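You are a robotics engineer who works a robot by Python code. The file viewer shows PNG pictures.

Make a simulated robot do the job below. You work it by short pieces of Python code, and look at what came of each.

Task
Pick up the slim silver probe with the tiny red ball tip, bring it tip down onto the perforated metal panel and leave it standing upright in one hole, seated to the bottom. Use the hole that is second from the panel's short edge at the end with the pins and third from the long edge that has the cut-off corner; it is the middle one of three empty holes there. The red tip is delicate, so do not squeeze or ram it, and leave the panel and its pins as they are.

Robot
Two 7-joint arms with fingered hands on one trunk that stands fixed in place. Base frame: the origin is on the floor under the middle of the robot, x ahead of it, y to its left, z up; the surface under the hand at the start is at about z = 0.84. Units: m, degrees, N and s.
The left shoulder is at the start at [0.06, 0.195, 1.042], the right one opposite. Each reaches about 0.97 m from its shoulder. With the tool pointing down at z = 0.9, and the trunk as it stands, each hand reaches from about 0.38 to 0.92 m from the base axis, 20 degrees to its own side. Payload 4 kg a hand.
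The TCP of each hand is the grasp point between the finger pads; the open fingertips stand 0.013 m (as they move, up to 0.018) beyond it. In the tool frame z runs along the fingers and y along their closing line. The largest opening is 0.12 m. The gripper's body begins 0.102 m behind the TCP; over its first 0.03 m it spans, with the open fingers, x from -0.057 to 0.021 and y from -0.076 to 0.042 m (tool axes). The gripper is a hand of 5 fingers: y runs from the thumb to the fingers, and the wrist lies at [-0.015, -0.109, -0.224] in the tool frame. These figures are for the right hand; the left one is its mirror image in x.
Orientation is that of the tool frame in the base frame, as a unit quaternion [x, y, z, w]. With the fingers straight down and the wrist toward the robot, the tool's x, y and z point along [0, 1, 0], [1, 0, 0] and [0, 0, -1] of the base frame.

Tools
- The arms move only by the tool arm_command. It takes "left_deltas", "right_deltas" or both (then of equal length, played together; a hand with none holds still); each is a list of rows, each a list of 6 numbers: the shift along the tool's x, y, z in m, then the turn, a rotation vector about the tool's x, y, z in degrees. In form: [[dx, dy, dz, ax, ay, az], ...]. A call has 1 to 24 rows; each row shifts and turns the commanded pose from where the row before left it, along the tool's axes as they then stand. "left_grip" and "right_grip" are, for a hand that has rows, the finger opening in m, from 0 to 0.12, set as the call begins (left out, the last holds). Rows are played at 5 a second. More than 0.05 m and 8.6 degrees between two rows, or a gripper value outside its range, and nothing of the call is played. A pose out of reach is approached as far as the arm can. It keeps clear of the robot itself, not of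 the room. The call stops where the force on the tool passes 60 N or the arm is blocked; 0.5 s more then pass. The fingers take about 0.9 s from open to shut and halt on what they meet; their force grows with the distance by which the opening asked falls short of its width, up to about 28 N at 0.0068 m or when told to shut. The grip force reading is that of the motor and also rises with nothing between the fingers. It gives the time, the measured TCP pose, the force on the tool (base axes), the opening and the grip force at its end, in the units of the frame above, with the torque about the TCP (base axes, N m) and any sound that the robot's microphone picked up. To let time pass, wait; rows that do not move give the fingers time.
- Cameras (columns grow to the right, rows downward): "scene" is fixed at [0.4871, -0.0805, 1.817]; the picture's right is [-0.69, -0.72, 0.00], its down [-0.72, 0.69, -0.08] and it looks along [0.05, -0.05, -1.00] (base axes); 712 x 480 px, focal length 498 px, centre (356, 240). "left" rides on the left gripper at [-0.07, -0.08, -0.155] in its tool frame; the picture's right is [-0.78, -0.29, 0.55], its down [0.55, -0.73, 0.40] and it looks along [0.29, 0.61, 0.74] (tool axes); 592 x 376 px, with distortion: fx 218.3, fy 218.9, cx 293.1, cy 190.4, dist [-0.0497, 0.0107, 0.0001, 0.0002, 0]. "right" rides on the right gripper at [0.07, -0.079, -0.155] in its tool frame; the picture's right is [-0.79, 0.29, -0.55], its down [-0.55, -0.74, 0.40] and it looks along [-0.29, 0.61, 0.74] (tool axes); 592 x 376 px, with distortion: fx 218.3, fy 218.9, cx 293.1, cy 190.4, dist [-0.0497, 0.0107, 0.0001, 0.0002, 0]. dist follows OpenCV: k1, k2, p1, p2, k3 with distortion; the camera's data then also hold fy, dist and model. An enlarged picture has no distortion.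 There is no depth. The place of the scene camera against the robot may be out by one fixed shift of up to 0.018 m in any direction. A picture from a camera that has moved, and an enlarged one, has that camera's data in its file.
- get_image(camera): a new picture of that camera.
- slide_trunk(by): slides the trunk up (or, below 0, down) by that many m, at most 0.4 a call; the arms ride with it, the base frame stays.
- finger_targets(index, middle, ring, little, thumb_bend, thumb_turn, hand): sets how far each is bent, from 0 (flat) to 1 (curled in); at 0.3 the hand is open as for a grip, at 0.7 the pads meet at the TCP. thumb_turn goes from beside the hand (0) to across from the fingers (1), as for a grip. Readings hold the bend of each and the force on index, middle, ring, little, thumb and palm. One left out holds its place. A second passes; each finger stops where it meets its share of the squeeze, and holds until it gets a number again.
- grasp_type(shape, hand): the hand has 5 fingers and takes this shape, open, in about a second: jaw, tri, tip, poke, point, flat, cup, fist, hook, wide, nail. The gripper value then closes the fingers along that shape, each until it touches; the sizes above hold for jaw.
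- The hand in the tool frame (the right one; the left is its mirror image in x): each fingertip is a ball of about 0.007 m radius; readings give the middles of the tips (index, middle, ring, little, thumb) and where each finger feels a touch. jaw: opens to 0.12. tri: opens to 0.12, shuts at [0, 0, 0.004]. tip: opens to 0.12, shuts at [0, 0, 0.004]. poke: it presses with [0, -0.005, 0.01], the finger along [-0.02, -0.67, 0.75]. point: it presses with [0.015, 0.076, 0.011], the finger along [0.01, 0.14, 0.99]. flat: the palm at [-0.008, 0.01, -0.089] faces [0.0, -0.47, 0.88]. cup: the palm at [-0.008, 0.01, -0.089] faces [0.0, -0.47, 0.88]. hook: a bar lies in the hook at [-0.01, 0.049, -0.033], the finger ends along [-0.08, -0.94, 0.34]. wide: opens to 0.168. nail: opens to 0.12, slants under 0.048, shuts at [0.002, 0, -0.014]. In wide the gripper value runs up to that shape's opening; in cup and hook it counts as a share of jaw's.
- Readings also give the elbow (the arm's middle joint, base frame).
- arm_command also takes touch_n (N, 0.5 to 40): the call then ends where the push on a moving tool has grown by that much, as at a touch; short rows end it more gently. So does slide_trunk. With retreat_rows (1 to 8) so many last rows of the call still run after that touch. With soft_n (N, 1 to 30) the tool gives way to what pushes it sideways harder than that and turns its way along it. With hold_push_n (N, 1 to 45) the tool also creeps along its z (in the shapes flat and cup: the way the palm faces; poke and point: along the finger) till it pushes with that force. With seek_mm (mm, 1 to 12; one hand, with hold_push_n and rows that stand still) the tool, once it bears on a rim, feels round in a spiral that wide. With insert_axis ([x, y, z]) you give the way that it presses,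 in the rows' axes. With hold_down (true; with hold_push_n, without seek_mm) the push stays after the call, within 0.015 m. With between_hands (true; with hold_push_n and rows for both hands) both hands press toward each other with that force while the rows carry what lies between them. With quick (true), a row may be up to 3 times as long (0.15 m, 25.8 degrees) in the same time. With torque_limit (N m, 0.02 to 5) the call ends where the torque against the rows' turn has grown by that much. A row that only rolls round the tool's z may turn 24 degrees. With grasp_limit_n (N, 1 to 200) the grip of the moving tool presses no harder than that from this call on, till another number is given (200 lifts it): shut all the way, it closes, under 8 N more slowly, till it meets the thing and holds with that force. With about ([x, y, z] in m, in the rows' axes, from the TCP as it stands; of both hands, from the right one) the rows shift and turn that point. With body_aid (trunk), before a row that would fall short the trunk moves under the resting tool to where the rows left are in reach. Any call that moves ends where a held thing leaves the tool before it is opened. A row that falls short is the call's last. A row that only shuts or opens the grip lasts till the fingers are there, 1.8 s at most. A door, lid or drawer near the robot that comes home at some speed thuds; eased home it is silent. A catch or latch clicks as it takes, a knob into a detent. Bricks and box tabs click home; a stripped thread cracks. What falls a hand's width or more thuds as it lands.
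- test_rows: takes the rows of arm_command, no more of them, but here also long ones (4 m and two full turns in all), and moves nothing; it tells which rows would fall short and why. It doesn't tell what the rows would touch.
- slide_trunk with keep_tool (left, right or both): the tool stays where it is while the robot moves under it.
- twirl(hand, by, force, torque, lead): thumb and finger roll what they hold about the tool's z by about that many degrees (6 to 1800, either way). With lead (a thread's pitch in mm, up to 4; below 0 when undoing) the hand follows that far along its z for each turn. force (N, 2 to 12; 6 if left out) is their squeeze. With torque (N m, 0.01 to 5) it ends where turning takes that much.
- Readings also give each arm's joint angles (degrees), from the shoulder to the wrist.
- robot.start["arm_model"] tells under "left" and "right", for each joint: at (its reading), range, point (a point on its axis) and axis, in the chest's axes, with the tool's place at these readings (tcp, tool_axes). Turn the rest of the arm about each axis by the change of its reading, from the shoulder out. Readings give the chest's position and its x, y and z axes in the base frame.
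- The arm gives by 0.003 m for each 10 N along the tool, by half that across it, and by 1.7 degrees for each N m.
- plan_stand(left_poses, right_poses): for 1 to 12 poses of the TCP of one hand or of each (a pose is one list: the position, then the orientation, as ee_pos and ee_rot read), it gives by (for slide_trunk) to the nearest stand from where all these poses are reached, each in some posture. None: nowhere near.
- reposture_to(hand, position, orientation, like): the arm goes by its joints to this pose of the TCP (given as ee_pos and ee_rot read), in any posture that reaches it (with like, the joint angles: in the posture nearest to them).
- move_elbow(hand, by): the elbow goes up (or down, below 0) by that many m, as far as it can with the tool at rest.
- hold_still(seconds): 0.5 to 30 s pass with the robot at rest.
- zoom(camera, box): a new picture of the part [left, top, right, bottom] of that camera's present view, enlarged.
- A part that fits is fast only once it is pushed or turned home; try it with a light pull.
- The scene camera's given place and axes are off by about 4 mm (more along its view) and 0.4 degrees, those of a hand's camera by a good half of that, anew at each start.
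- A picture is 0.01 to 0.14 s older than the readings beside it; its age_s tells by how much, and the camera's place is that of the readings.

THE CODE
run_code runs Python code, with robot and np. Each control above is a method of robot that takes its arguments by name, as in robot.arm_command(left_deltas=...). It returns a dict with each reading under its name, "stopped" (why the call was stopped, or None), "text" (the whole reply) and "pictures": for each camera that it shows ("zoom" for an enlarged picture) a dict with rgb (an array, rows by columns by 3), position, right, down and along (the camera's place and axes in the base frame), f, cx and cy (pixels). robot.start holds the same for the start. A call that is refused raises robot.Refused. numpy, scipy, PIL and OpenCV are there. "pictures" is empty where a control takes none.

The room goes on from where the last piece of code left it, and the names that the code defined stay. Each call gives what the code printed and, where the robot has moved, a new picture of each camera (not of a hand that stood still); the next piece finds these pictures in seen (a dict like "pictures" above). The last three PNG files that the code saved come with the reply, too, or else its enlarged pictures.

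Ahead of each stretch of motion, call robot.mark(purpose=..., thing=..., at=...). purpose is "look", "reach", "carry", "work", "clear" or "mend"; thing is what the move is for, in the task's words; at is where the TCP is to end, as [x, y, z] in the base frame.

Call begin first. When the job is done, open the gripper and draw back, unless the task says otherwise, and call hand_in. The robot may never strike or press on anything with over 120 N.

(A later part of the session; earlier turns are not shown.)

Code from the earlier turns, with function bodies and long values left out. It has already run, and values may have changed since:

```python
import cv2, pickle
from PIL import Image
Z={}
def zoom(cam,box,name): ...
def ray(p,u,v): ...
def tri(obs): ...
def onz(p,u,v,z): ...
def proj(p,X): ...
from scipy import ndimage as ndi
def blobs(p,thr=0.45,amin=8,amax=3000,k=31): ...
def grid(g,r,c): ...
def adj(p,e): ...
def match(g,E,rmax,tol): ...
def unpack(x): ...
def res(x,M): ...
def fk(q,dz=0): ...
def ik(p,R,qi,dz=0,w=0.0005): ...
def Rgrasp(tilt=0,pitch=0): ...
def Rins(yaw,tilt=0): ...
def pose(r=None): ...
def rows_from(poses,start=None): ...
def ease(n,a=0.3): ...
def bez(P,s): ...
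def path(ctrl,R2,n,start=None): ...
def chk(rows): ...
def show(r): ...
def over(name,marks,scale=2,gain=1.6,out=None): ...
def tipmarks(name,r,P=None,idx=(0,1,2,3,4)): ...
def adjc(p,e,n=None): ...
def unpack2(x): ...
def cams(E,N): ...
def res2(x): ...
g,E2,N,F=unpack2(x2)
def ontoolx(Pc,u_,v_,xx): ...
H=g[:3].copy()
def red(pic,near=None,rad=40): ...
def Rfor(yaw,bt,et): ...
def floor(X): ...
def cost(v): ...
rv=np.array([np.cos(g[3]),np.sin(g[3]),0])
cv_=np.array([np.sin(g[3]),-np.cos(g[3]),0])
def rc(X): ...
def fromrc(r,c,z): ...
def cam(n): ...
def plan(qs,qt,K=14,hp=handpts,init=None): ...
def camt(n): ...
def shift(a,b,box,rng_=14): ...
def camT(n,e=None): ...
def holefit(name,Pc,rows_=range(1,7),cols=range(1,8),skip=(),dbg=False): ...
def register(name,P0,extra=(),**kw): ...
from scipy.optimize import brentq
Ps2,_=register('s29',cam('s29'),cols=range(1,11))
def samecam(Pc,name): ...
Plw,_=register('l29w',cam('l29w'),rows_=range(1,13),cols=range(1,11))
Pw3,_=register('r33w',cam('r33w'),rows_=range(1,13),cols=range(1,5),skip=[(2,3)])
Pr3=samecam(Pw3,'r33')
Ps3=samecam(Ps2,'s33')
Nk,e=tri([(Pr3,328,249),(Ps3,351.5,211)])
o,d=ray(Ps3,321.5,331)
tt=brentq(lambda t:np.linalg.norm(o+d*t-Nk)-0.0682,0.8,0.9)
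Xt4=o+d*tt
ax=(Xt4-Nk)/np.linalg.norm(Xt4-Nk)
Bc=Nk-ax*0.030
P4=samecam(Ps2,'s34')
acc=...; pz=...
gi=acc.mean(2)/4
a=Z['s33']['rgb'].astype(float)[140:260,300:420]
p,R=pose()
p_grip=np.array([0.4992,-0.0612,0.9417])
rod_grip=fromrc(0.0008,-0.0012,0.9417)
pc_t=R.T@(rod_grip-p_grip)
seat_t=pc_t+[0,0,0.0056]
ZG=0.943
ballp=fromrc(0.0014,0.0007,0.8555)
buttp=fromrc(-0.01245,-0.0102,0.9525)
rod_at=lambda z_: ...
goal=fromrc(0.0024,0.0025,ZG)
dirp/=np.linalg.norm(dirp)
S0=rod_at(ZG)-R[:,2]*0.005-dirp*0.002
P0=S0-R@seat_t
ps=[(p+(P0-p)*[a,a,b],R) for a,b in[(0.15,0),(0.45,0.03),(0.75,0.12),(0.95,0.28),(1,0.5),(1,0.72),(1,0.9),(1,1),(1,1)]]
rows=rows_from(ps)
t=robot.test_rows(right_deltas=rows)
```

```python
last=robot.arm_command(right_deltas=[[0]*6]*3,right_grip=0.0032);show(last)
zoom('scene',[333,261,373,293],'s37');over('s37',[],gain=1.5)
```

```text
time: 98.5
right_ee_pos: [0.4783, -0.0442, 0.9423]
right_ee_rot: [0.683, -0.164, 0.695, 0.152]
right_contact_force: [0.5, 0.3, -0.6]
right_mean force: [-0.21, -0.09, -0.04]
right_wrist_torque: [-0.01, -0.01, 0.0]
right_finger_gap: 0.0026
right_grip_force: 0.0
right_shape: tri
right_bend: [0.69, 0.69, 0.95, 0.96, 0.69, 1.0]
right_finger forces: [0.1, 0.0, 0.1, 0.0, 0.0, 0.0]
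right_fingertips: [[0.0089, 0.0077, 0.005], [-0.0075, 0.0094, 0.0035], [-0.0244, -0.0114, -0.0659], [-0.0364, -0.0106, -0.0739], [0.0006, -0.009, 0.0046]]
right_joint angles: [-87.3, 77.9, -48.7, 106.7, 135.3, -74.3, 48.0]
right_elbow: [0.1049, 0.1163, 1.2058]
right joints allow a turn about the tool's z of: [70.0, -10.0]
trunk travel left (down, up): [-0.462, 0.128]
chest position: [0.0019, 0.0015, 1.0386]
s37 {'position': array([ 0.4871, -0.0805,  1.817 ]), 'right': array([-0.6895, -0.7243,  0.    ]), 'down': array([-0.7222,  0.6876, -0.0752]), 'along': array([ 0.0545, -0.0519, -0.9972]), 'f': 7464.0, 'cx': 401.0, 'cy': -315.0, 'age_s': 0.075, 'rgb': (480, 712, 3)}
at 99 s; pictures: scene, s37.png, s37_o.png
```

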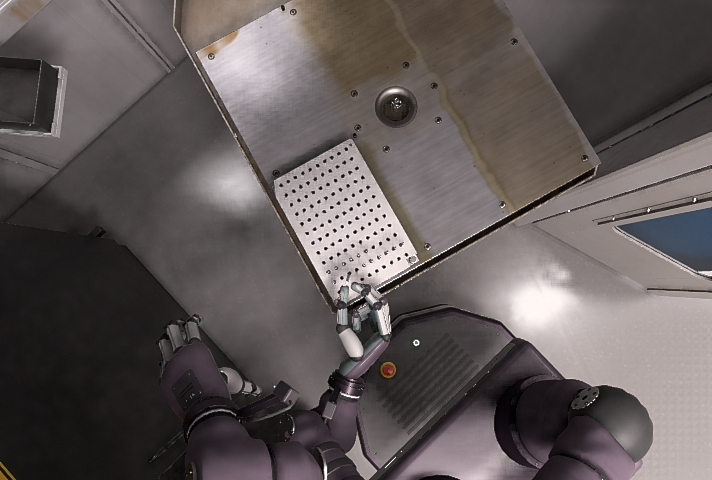

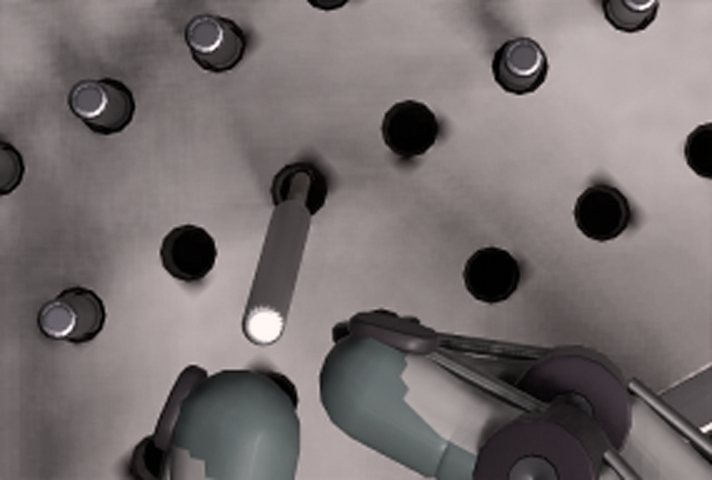

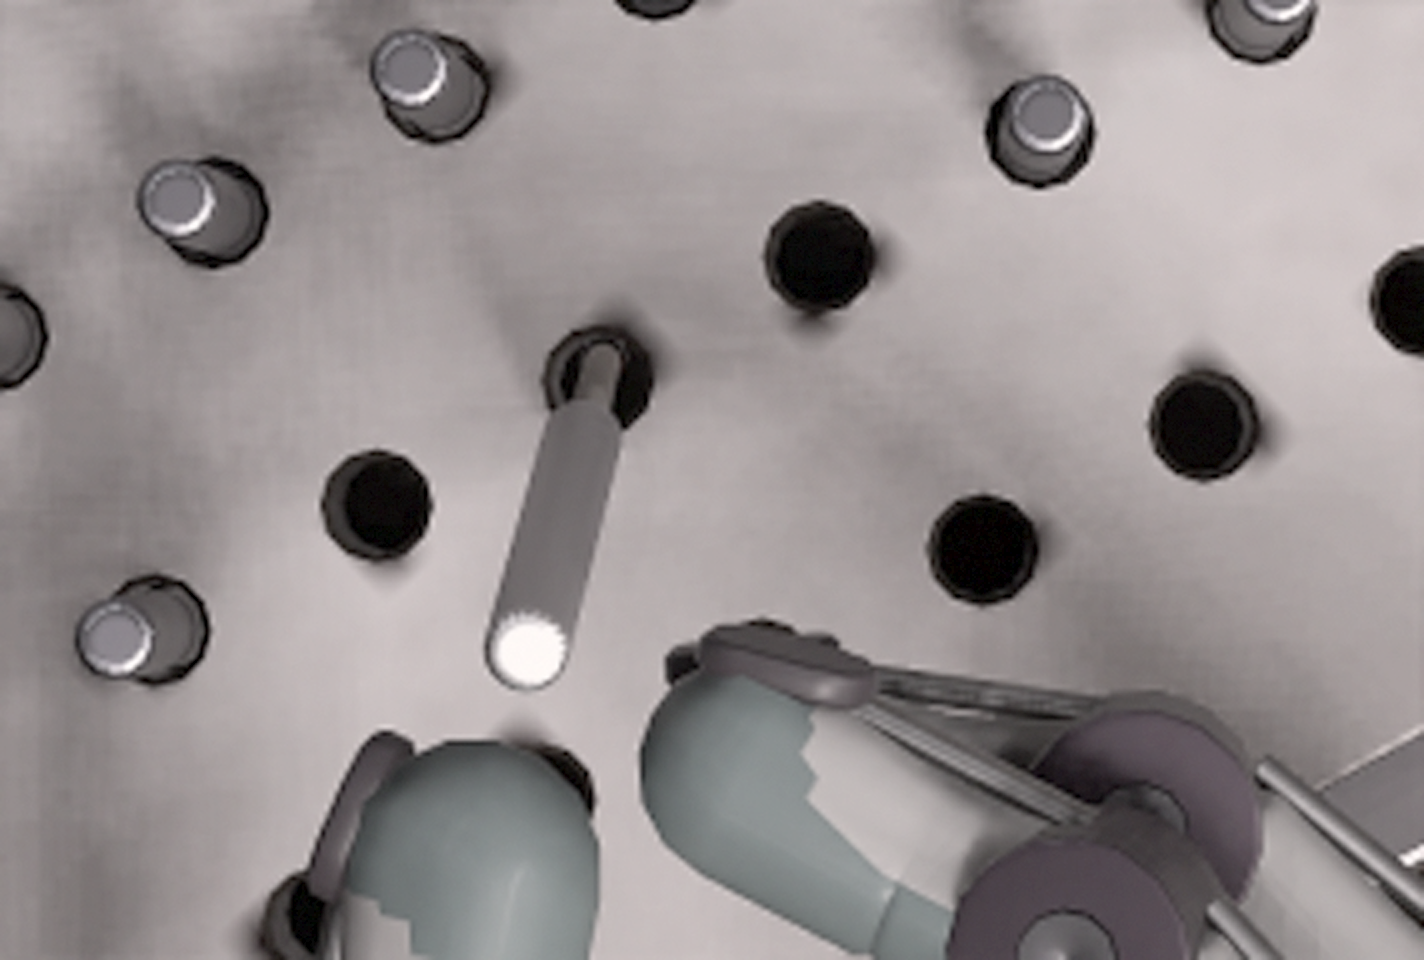

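```python
p,R=pose();P7=samecam(Ps2,'s37');print(proj(P7,H))
seat=onz(P7,300.7,377.2,0.946);rod0=rod_at(0.946);goal=fromrc(0.0024,0.0025,0.946);print(rc(seat),rc(rod0),rc(onz(P7,264,325,0.9525)))
w1=rod0-seat;w2=goal-rod0;w1[2]=w2[2]=0
cum=[w1*f for f in(0.25,0.55,0.82,1.0)]+[w1+w2*f for f in(0.1,0.22,0.35,0.48,0.60,0.71,0.80,0.87,0.93,0.97,1.0,1.0)]
rows=rows_from([(p+c_,R) for c_ in cum]);chk(rows)
last=robot.arm_command(right_deltas=rows,touch_n=2.5);show(last)
zoom('scene',[333,256,373,288],'s38');over('s38',[],gain=1.5);zoom('left',[495,165,592,250],'l38')
```

```text
[301.5885 190.8104]
[-0.0197 -0.0096  0.946 ] [-0.0115 -0.0095  0.946 ] [-0.0123 -0.0102  0.9525]
max step 0.0024 0.0 16
time: 101.9
right_ee_pos: [0.4954, -0.0611, 0.9416]
right_ee_rot: [0.684, -0.164, 0.694, 0.152]
right_contact_force: [0.7, -0.1, 1.0]
right_wrist_torque: [-0.01, 0.02, 0.01]
right_finger_gap: 0.0026
right_grip_force: 0.1
right_shape: tri
right_bend: [0.69, 0.69, 0.95, 0.96, 0.69, 1.0]
right_finger forces: [0.1, 0.0, 0.0, 0.0, 0.1, 0.0]
right_fingertips: [[0.0089, 0.0077, 0.005], [-0.0075, 0.0094, 0.0035], [-0.0244, -0.0114, -0.0659], [-0.0364, -0.0106, -0.0739], [0.0006, -0.009, 0.0046]]
right_joint angles: [-85.5, 78.5, -50.6, 106.8, 134.0, -71.6, 47.9]
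right_elbow: [0.1153, 0.1131, 1.2028]
right joints allow a turn about the tool's z of: [80.0, -10.0]
trunk travel left (down, up): [-0.462, 0.128]
chest position: [0.001, 0.0009, 1.0399]
s38 {'position': array([ 0.4871, -0.0805,  1.817 ]), 'right': array([-0.6895, -0.7243,  0.    ]), 'down': array([-0.7222,  0.6876, -0.0752]), 'along': array([ 0.0545, -0.0519, -0.9972]), 'f': 7464.0, 'cx': 401.0, 'cy': -240.0, 'age_s': 0.063, 'rgb': (480, 712, 3)}
l38 {'position': array([0.456 , 0.083 , 1.2297]), 'right': array([-0.2927, -0.7858, -0.5447]), 'down': array([-0.7351,  0.5492, -0.3975]), 'along': array([ 0.6115,  0.2841, -0.7385]), 'f': 922.3, 'cx': -751.5, 'cy': 113.4, 'age_s': 0.072, 'rgb': (380, 592, 3)}
at 102 s; pictures: scene, right, s38.png, s38_o.png, l38.png
```

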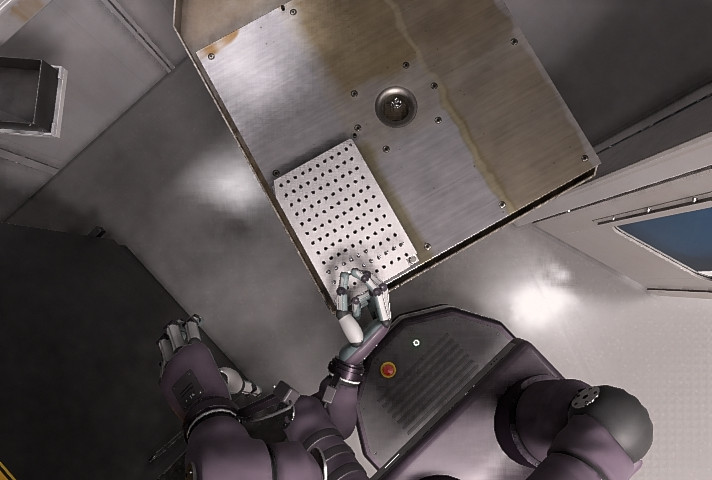

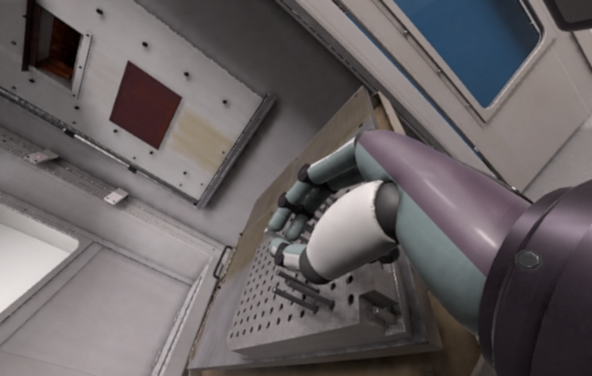

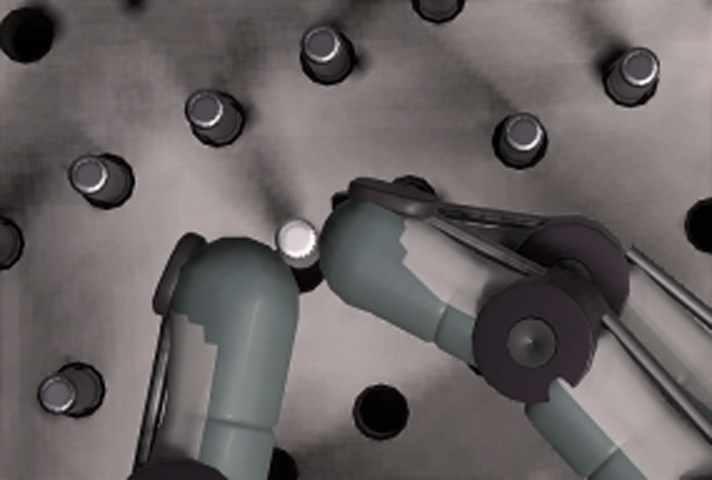

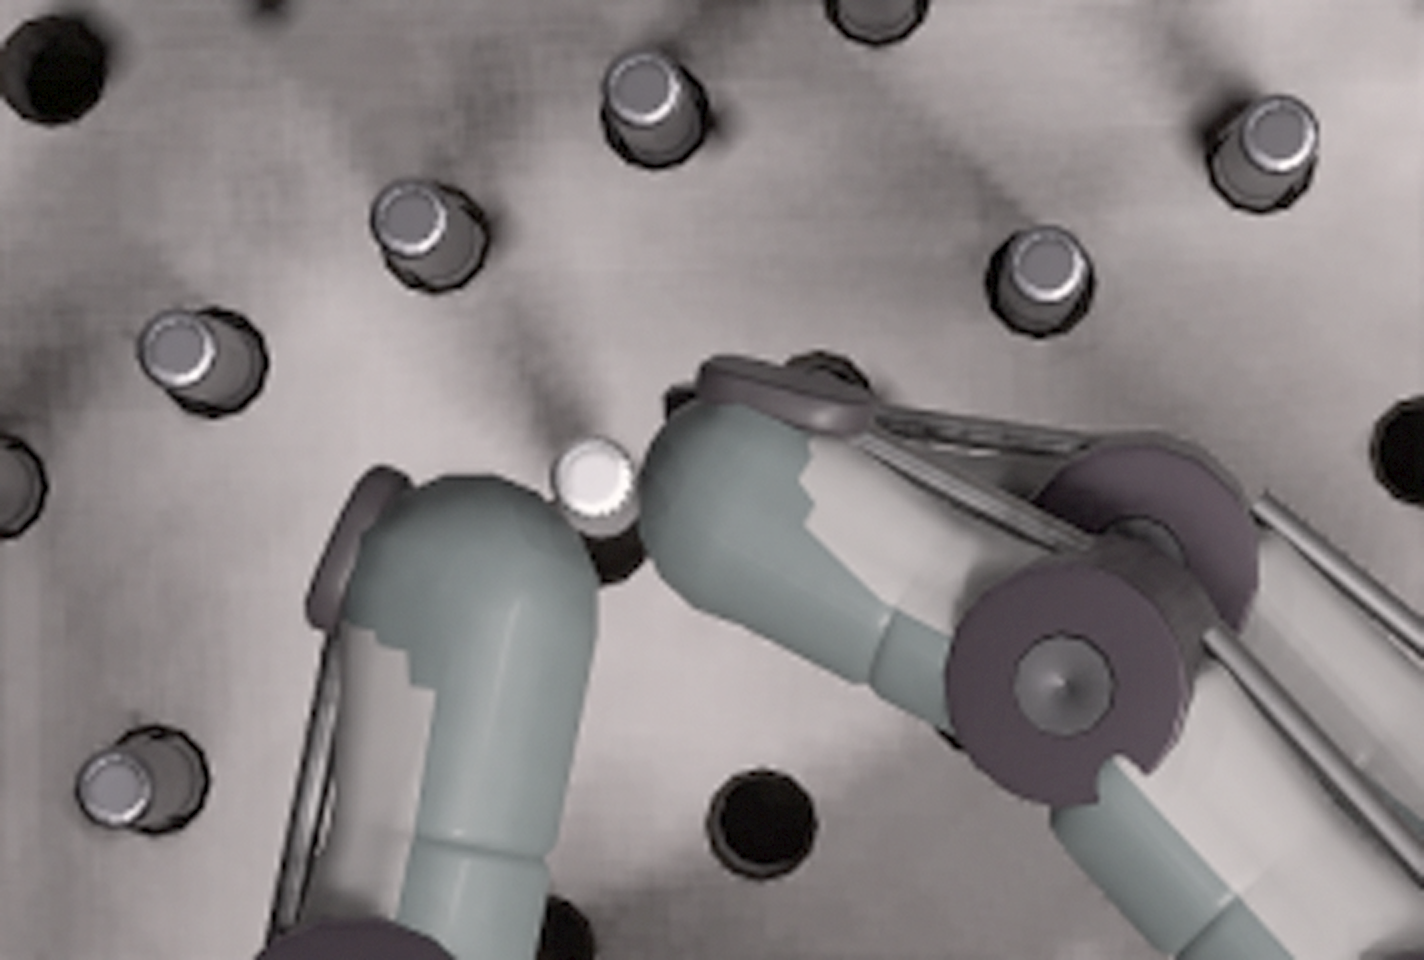

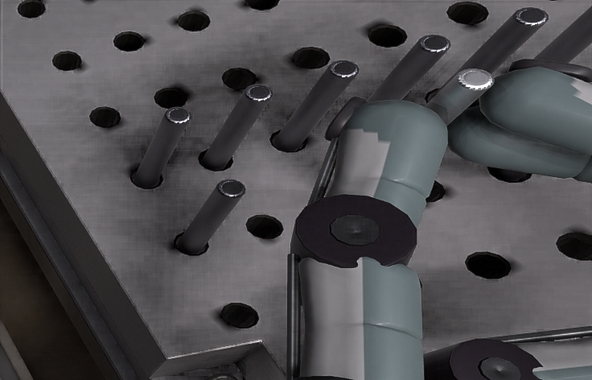

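```python
P8=samecam(Ps2,'s38')
Xt5,e=tri([(samecam(Plw,'l38'),476,79),(P8,296.5,238.5)]);print('butt',rc(Xt5),e)
print('neck',rc(onz(P8,300,247.5,0.885)),'seat',rc(onz(P8,300.7,377.2+75-208,0.946)))
```

```text
butt [0.0018 0.0023 0.9544] [0.0003, 0.0003]
neck [0.002  0.0011 0.885 ] seat [0.0014 0.0021 0.946 ]
at 102 s; pictures: none, as the robot has not moved
```

```python
p,R=pose();w=0.0020*rv+0.0016*cv_
last=robot.arm_command(right_deltas=rows_from([(p+w*f,R) for f in(0.3,0.6,0.85,1,1)]),touch_n=2.5);print(last['right_ee_pos'],last['stopped'],last['right_finger forces'])
zoom('scene',[333,256,373,288],'s39');over('s39',[],gain=1.5);zoom('left',[495,165,592,250],'l39')
```

```text
[0.4974, -0.0646, 0.9419] None [0.0, 0.0, 0.0, 0.0, 0.0, 0.0]
s39 {'position': array([ 0.4871, -0.0805,  1.817 ]), 'right': array([-0.6895, -0.7243,  0.    ]), 'down': array([-0.7222,  0.6876, -0.0752]), 'along': array([ 0.0545, -0.0519, -0.9972]), 'f': 7464.0, 'cx': 401.0, 'cy': -240.0, 'age_s': 0.093, 'rgb': (480, 712, 3)}
l39 {'position': array([0.4559, 0.083 , 1.2297]), 'right': array([-0.2927, -0.7858, -0.5447]), 'down': array([-0.7351,  0.5492, -0.3975]), 'along': array([ 0.6115,  0.2841, -0.7385]), 'f': 922.3, 'cx': -751.5, 'cy': 113.4, 'age_s': 0.068, 'rgb': (380, 592, 3)}
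at 103 s; pictures: scene, s39.png, s39_o.png, l39.png
```

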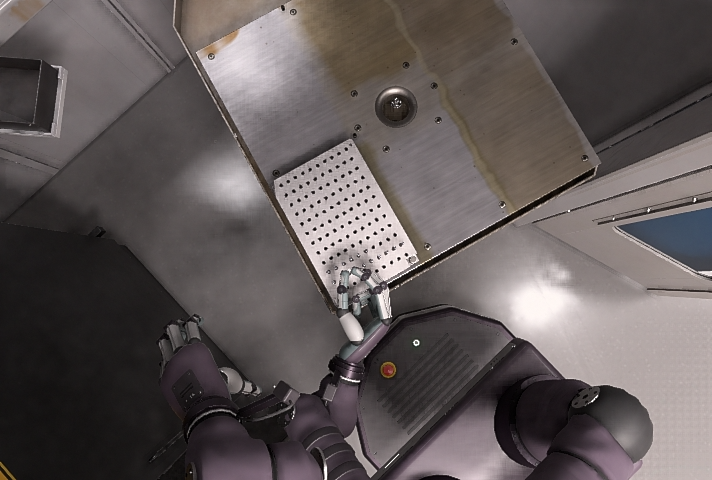

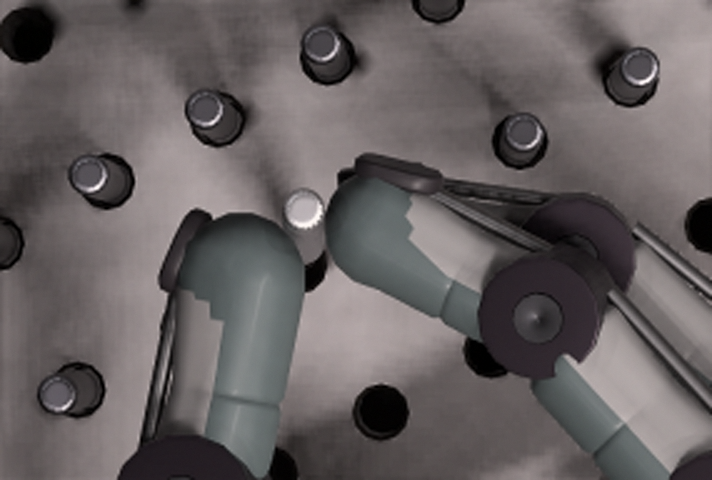

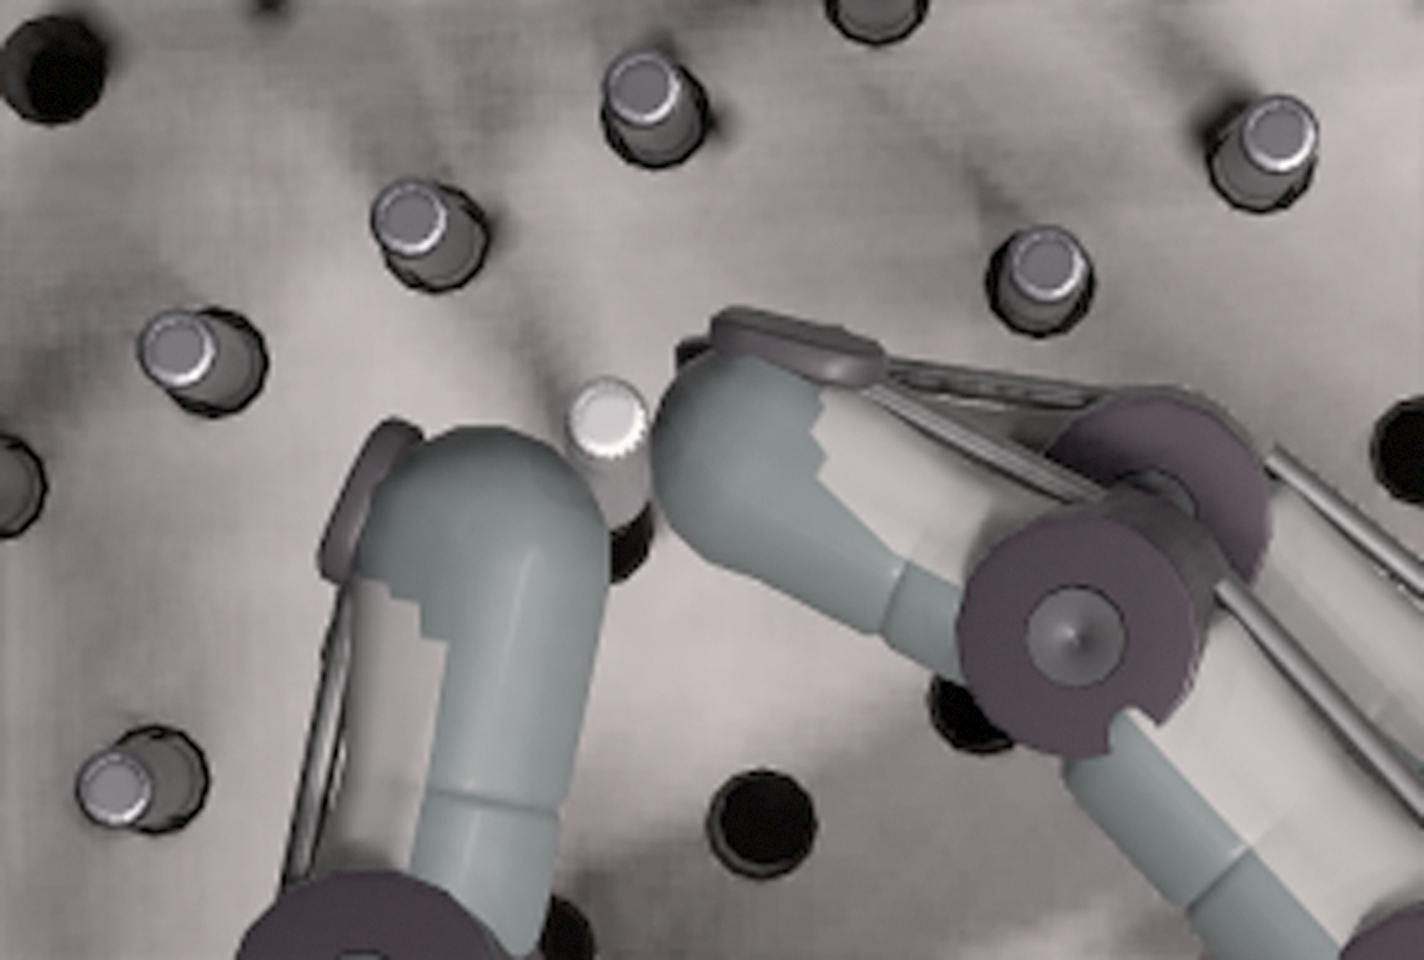

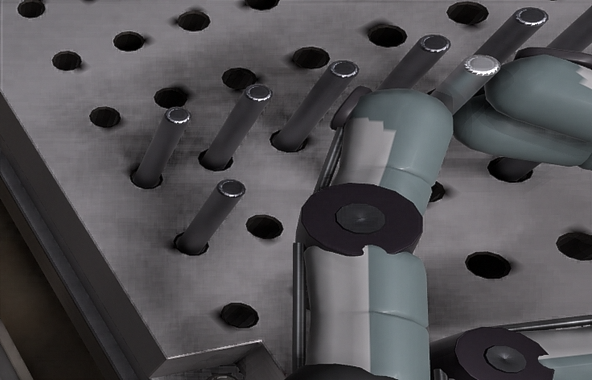

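```python
p,R=pose();zt=R[:,2].copy();zt[2]=0;zt/=np.linalg.norm(zt)
Pf=p-zt*0.055+[0,0,0.115]
robot.mark(purpose='clear',thing='slim silver probe',at=[float(a) for a in Pf])
ps1=[(p-zt*b+[0,0,h],R) for b,h in[(0.001,0),(0.003,0),(0.007,0),(0.012,0.001),(0.017,0.005),(0.021,0.013),(0.025,0.025),(0.029,0.038)]]
ps2=[(p-zt*b+[0,0,h],R) for b,h in[(0.034,0.054),(0.041,0.073),(0.047,0.091),(0.052,0.105),(0.055,0.115)]]
t=robot.test_rows(right_deltas=rows_from(ps1+ps2));print(t['text'])
if 'every row' in t['text']:
    last=robot.arm_command(right_deltas=rows_from(ps1))
    last=robot.arm_command(right_deltas=rows_from(ps2),right_grip=0.10);show(last)
    zoom('scene',[310,225,425,315],'s40');zoom('left',[470,150,592,280],'l40');zoom('right',[310,255,430,365],'r40')
```

```text
every row is in reach
right fingertips at the last pose, as now bent (base frame): [[0.45, -0.049, 1.065], [0.449, -0.049, 1.048], [0.395, 0.0, 1.032], [0.388, 0.003, 1.019], [0.456, -0.033, 1.057]]
time: 106.7
right_ee_pos: [0.4477, -0.041, 1.0575]
right_ee_rot: [0.684, -0.164, 0.694, 0.152]
right_contact_force: [0.2, 0.9, -0.1]
right_wrist_torque: [0.0, 0.01, 0.02]
right_finger_gap: 0.0977
right_grip_force: 0.1
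right_shape: tri
right_bend: [0.37, 0.37, 0.95, 0.96, 0.38, 0.98]
right_finger forces: [0.0, 0.1, 0.0, 0.1, 0.1, 0.0]
right_fingertips: [[0.0086, 0.0573, 0.0054], [-0.0082, 0.0565, 0.004], [-0.0244, -0.0114, -0.0659], [-0.0364, -0.0106, -0.0739], [-0.0003, -0.0577, 0.0027]]
right_joint angles: [-97.5, 62.7, -55.4, 111.9, 130.6, -81.4, 38.5]
right_elbow: [0.05, 0.0601, 1.2873]
right joints allow a turn about the tool's z of: [0.0, -30.0]
trunk travel left (down, up): [-0.462, 0.128]
chest position: [0.0009, 0.0006, 1.0392]
s40 {'position': array([ 0.4871, -0.0805,  1.817 ]), 'right': array([-0.6895, -0.7243,  0.    ]), 'down': array([-0.7222,  0.6876, -0.0752]), 'along': array([ 0.0545, -0.0519, -0.9972]), 'f': 2653.9, 'cx': 294.7, 'cy': 80.0, 'age_s': 0.08, 'rgb': (480, 712, 3)}
l40 {'position': array([0.4559, 0.0832, 1.2297]), 'right': array([-0.2928, -0.7858, -0.5447]), 'down': array([-0.7351,  0.5492, -0.3974]), 'along': array([ 0.6115,  0.2841, -0.7386]), 'f': 602.9, 'cx': -286.2, 'cy': 118.1, 'age_s': 0.089, 'rgb': (380, 592, 3)}
r40 {'position': array([0.3438, 0.0988, 1.1275]), 'right': array([-0.6035, -0.011 , -0.7973]), 'down': array([ 0.69  ,  0.4939, -0.5291]), 'along': array([ 0.3997, -0.8695, -0.2905]), 'f': 708.5, 'cx': 36.7, 'cy': -210.1, 'age_s': 0.085, 'rgb': (380, 592, 3)}
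at 107 s; pictures: scene, right, s40.png, l40.png, r40.png
```

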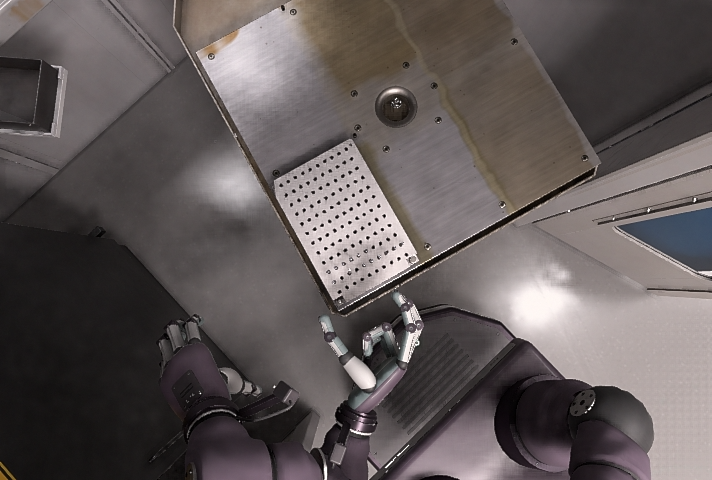

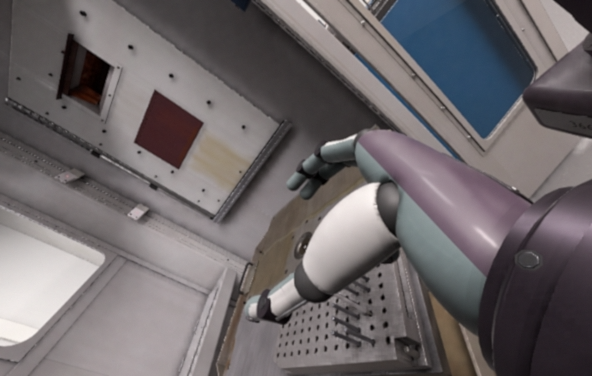

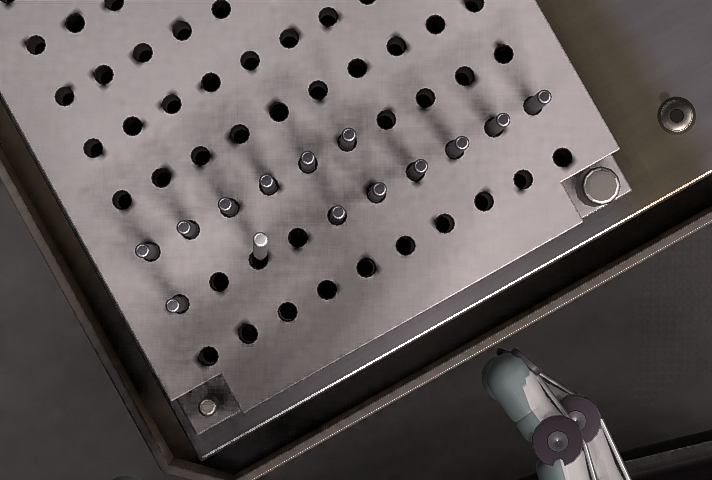

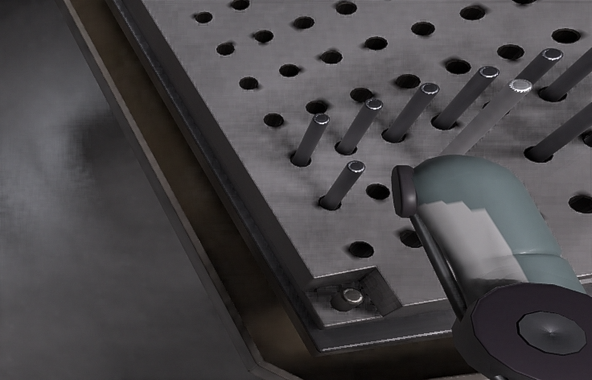

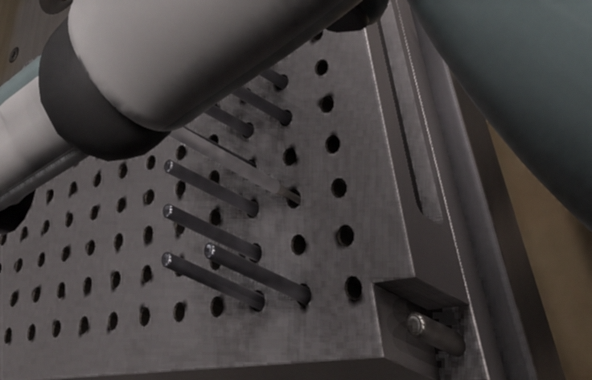

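```python
zoom('scene',[333,256,373,288],'s41a')
last=robot.hold_still(seconds=2)
zoom('scene',[333,256,373,288],'s41');zoom('left',[495,165,592,250],'l41')
def white(n,near,rad):
    a=Z[n]['rgb'].astype(float).mean(2);yy,xx=np.mgrid[:a.shape[0],:a.shape[1]];m=(np.hypot(xx-near[0],yy-near[1])<rad);m&=a>0.85*a[m].max();return xx[m].mean(),yy[m].mean()
wa,wb=white('s41a',(305,205),35),white('s41',(305,205),35);print(wa,wb)
Xt6,e=tri([(samecam(Plw,'l41'),*white('l41',(485,64),22)),(samecam(Ps2,'s41'),*wb)]);d_=Xt6-ballp
print('butt',rc(Xt6),e,'lean',np.degrees(np.arctan2(np.hypot(*d_[:2]),d_[2])))
for nm,box in{'pin21':(160,290,195,320),'pin33':(215,192,243,220),'pin25':(324,200,352,228),'corner':(560,150,630,220)}.items():print(nm,shift('s_pins','s40',box,6))
```

```text
s41a {'position': array([ 0.4871, -0.0805,  1.817 ]), 'right': array([-0.6895, -0.7243,  0.    ]), 'down': array([-0.7222,  0.6876, -0.0752]), 'along': array([ 0.0545, -0.0519, -0.9972]), 'f': 7464.0, 'cx': 401.0, 'cy': -240.0, 'age_s': 0.08, 'rgb': (480, 712, 3)}
s41 {'position': array([ 0.4871, -0.0805,  1.817 ]), 'right': array([-0.6895, -0.7243,  0.    ]), 'down': array([-0.7222,  0.6876, -0.0752]), 'along': array([ 0.0545, -0.0519, -0.9972]), 'f': 7464.0, 'cx': 401.0, 'cy': -240.0, 'age_s': 0.073, 'rgb': (480, 712, 3)}
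l41 {'position': array([0.4558, 0.0832, 1.2297]), 'right': array([-0.2926, -0.7859, -0.5446]), 'down': array([-0.7351,  0.5492, -0.3976]), 'along': array([ 0.6116,  0.284 , -0.7385]), 'f': 922.3, 'cx': -751.5, 'cy': 113.4, 'age_s': 0.082, 'rgb': (380, 592, 3)}
(np.float64(310.8983957219251), np.float64(218.2192513368984)) (np.float64(310.9574468085106), np.float64(218.1595744680851))
butt [0.0032 0.0048 0.9538] [0.0001, 0.0001] lean 2.6109984584983095
pin21 (array([0. , 0.1]), 0.92)
pin33 (array([0.1, 0. ]), 0.96)
pin25 (array([0.1, 0. ]), 0.91)
corner (array([0., 0.]), 1.0)
at 109 s; pictures: scene, s41a.png, s41.png, l41.png
```

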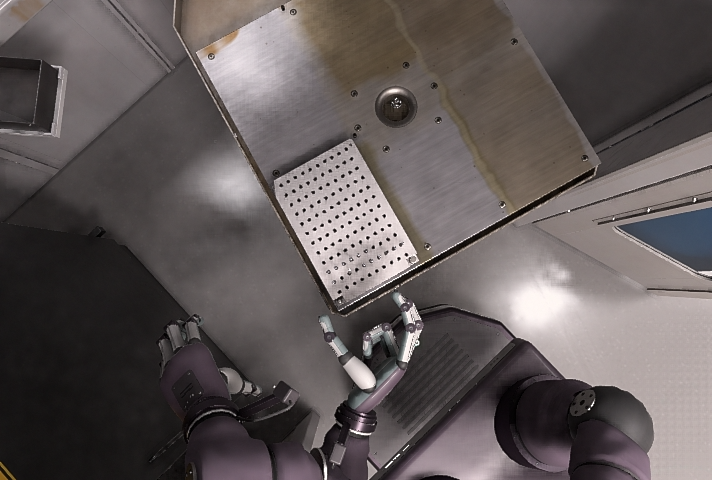

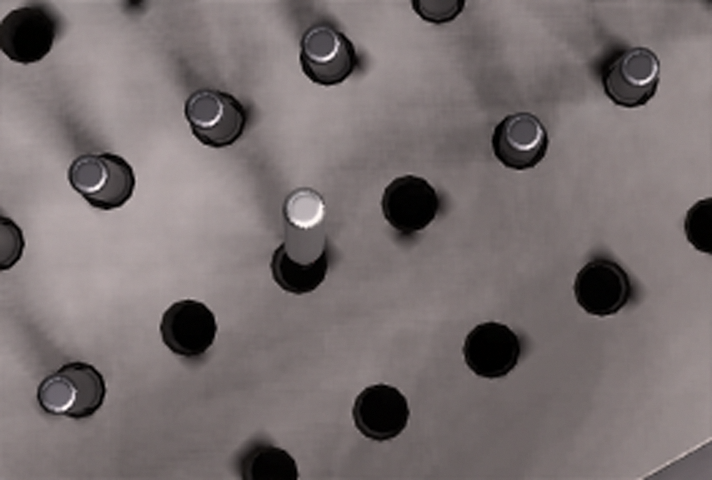

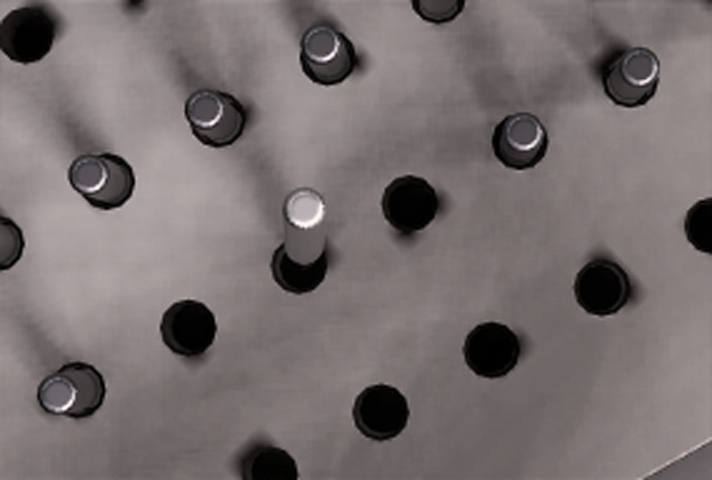

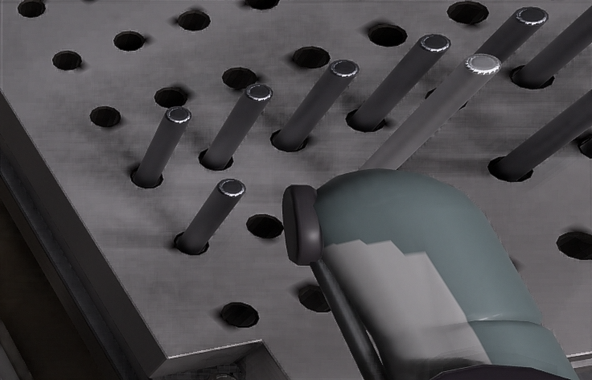

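Request:
hand_in()

```text
Handed in.
```

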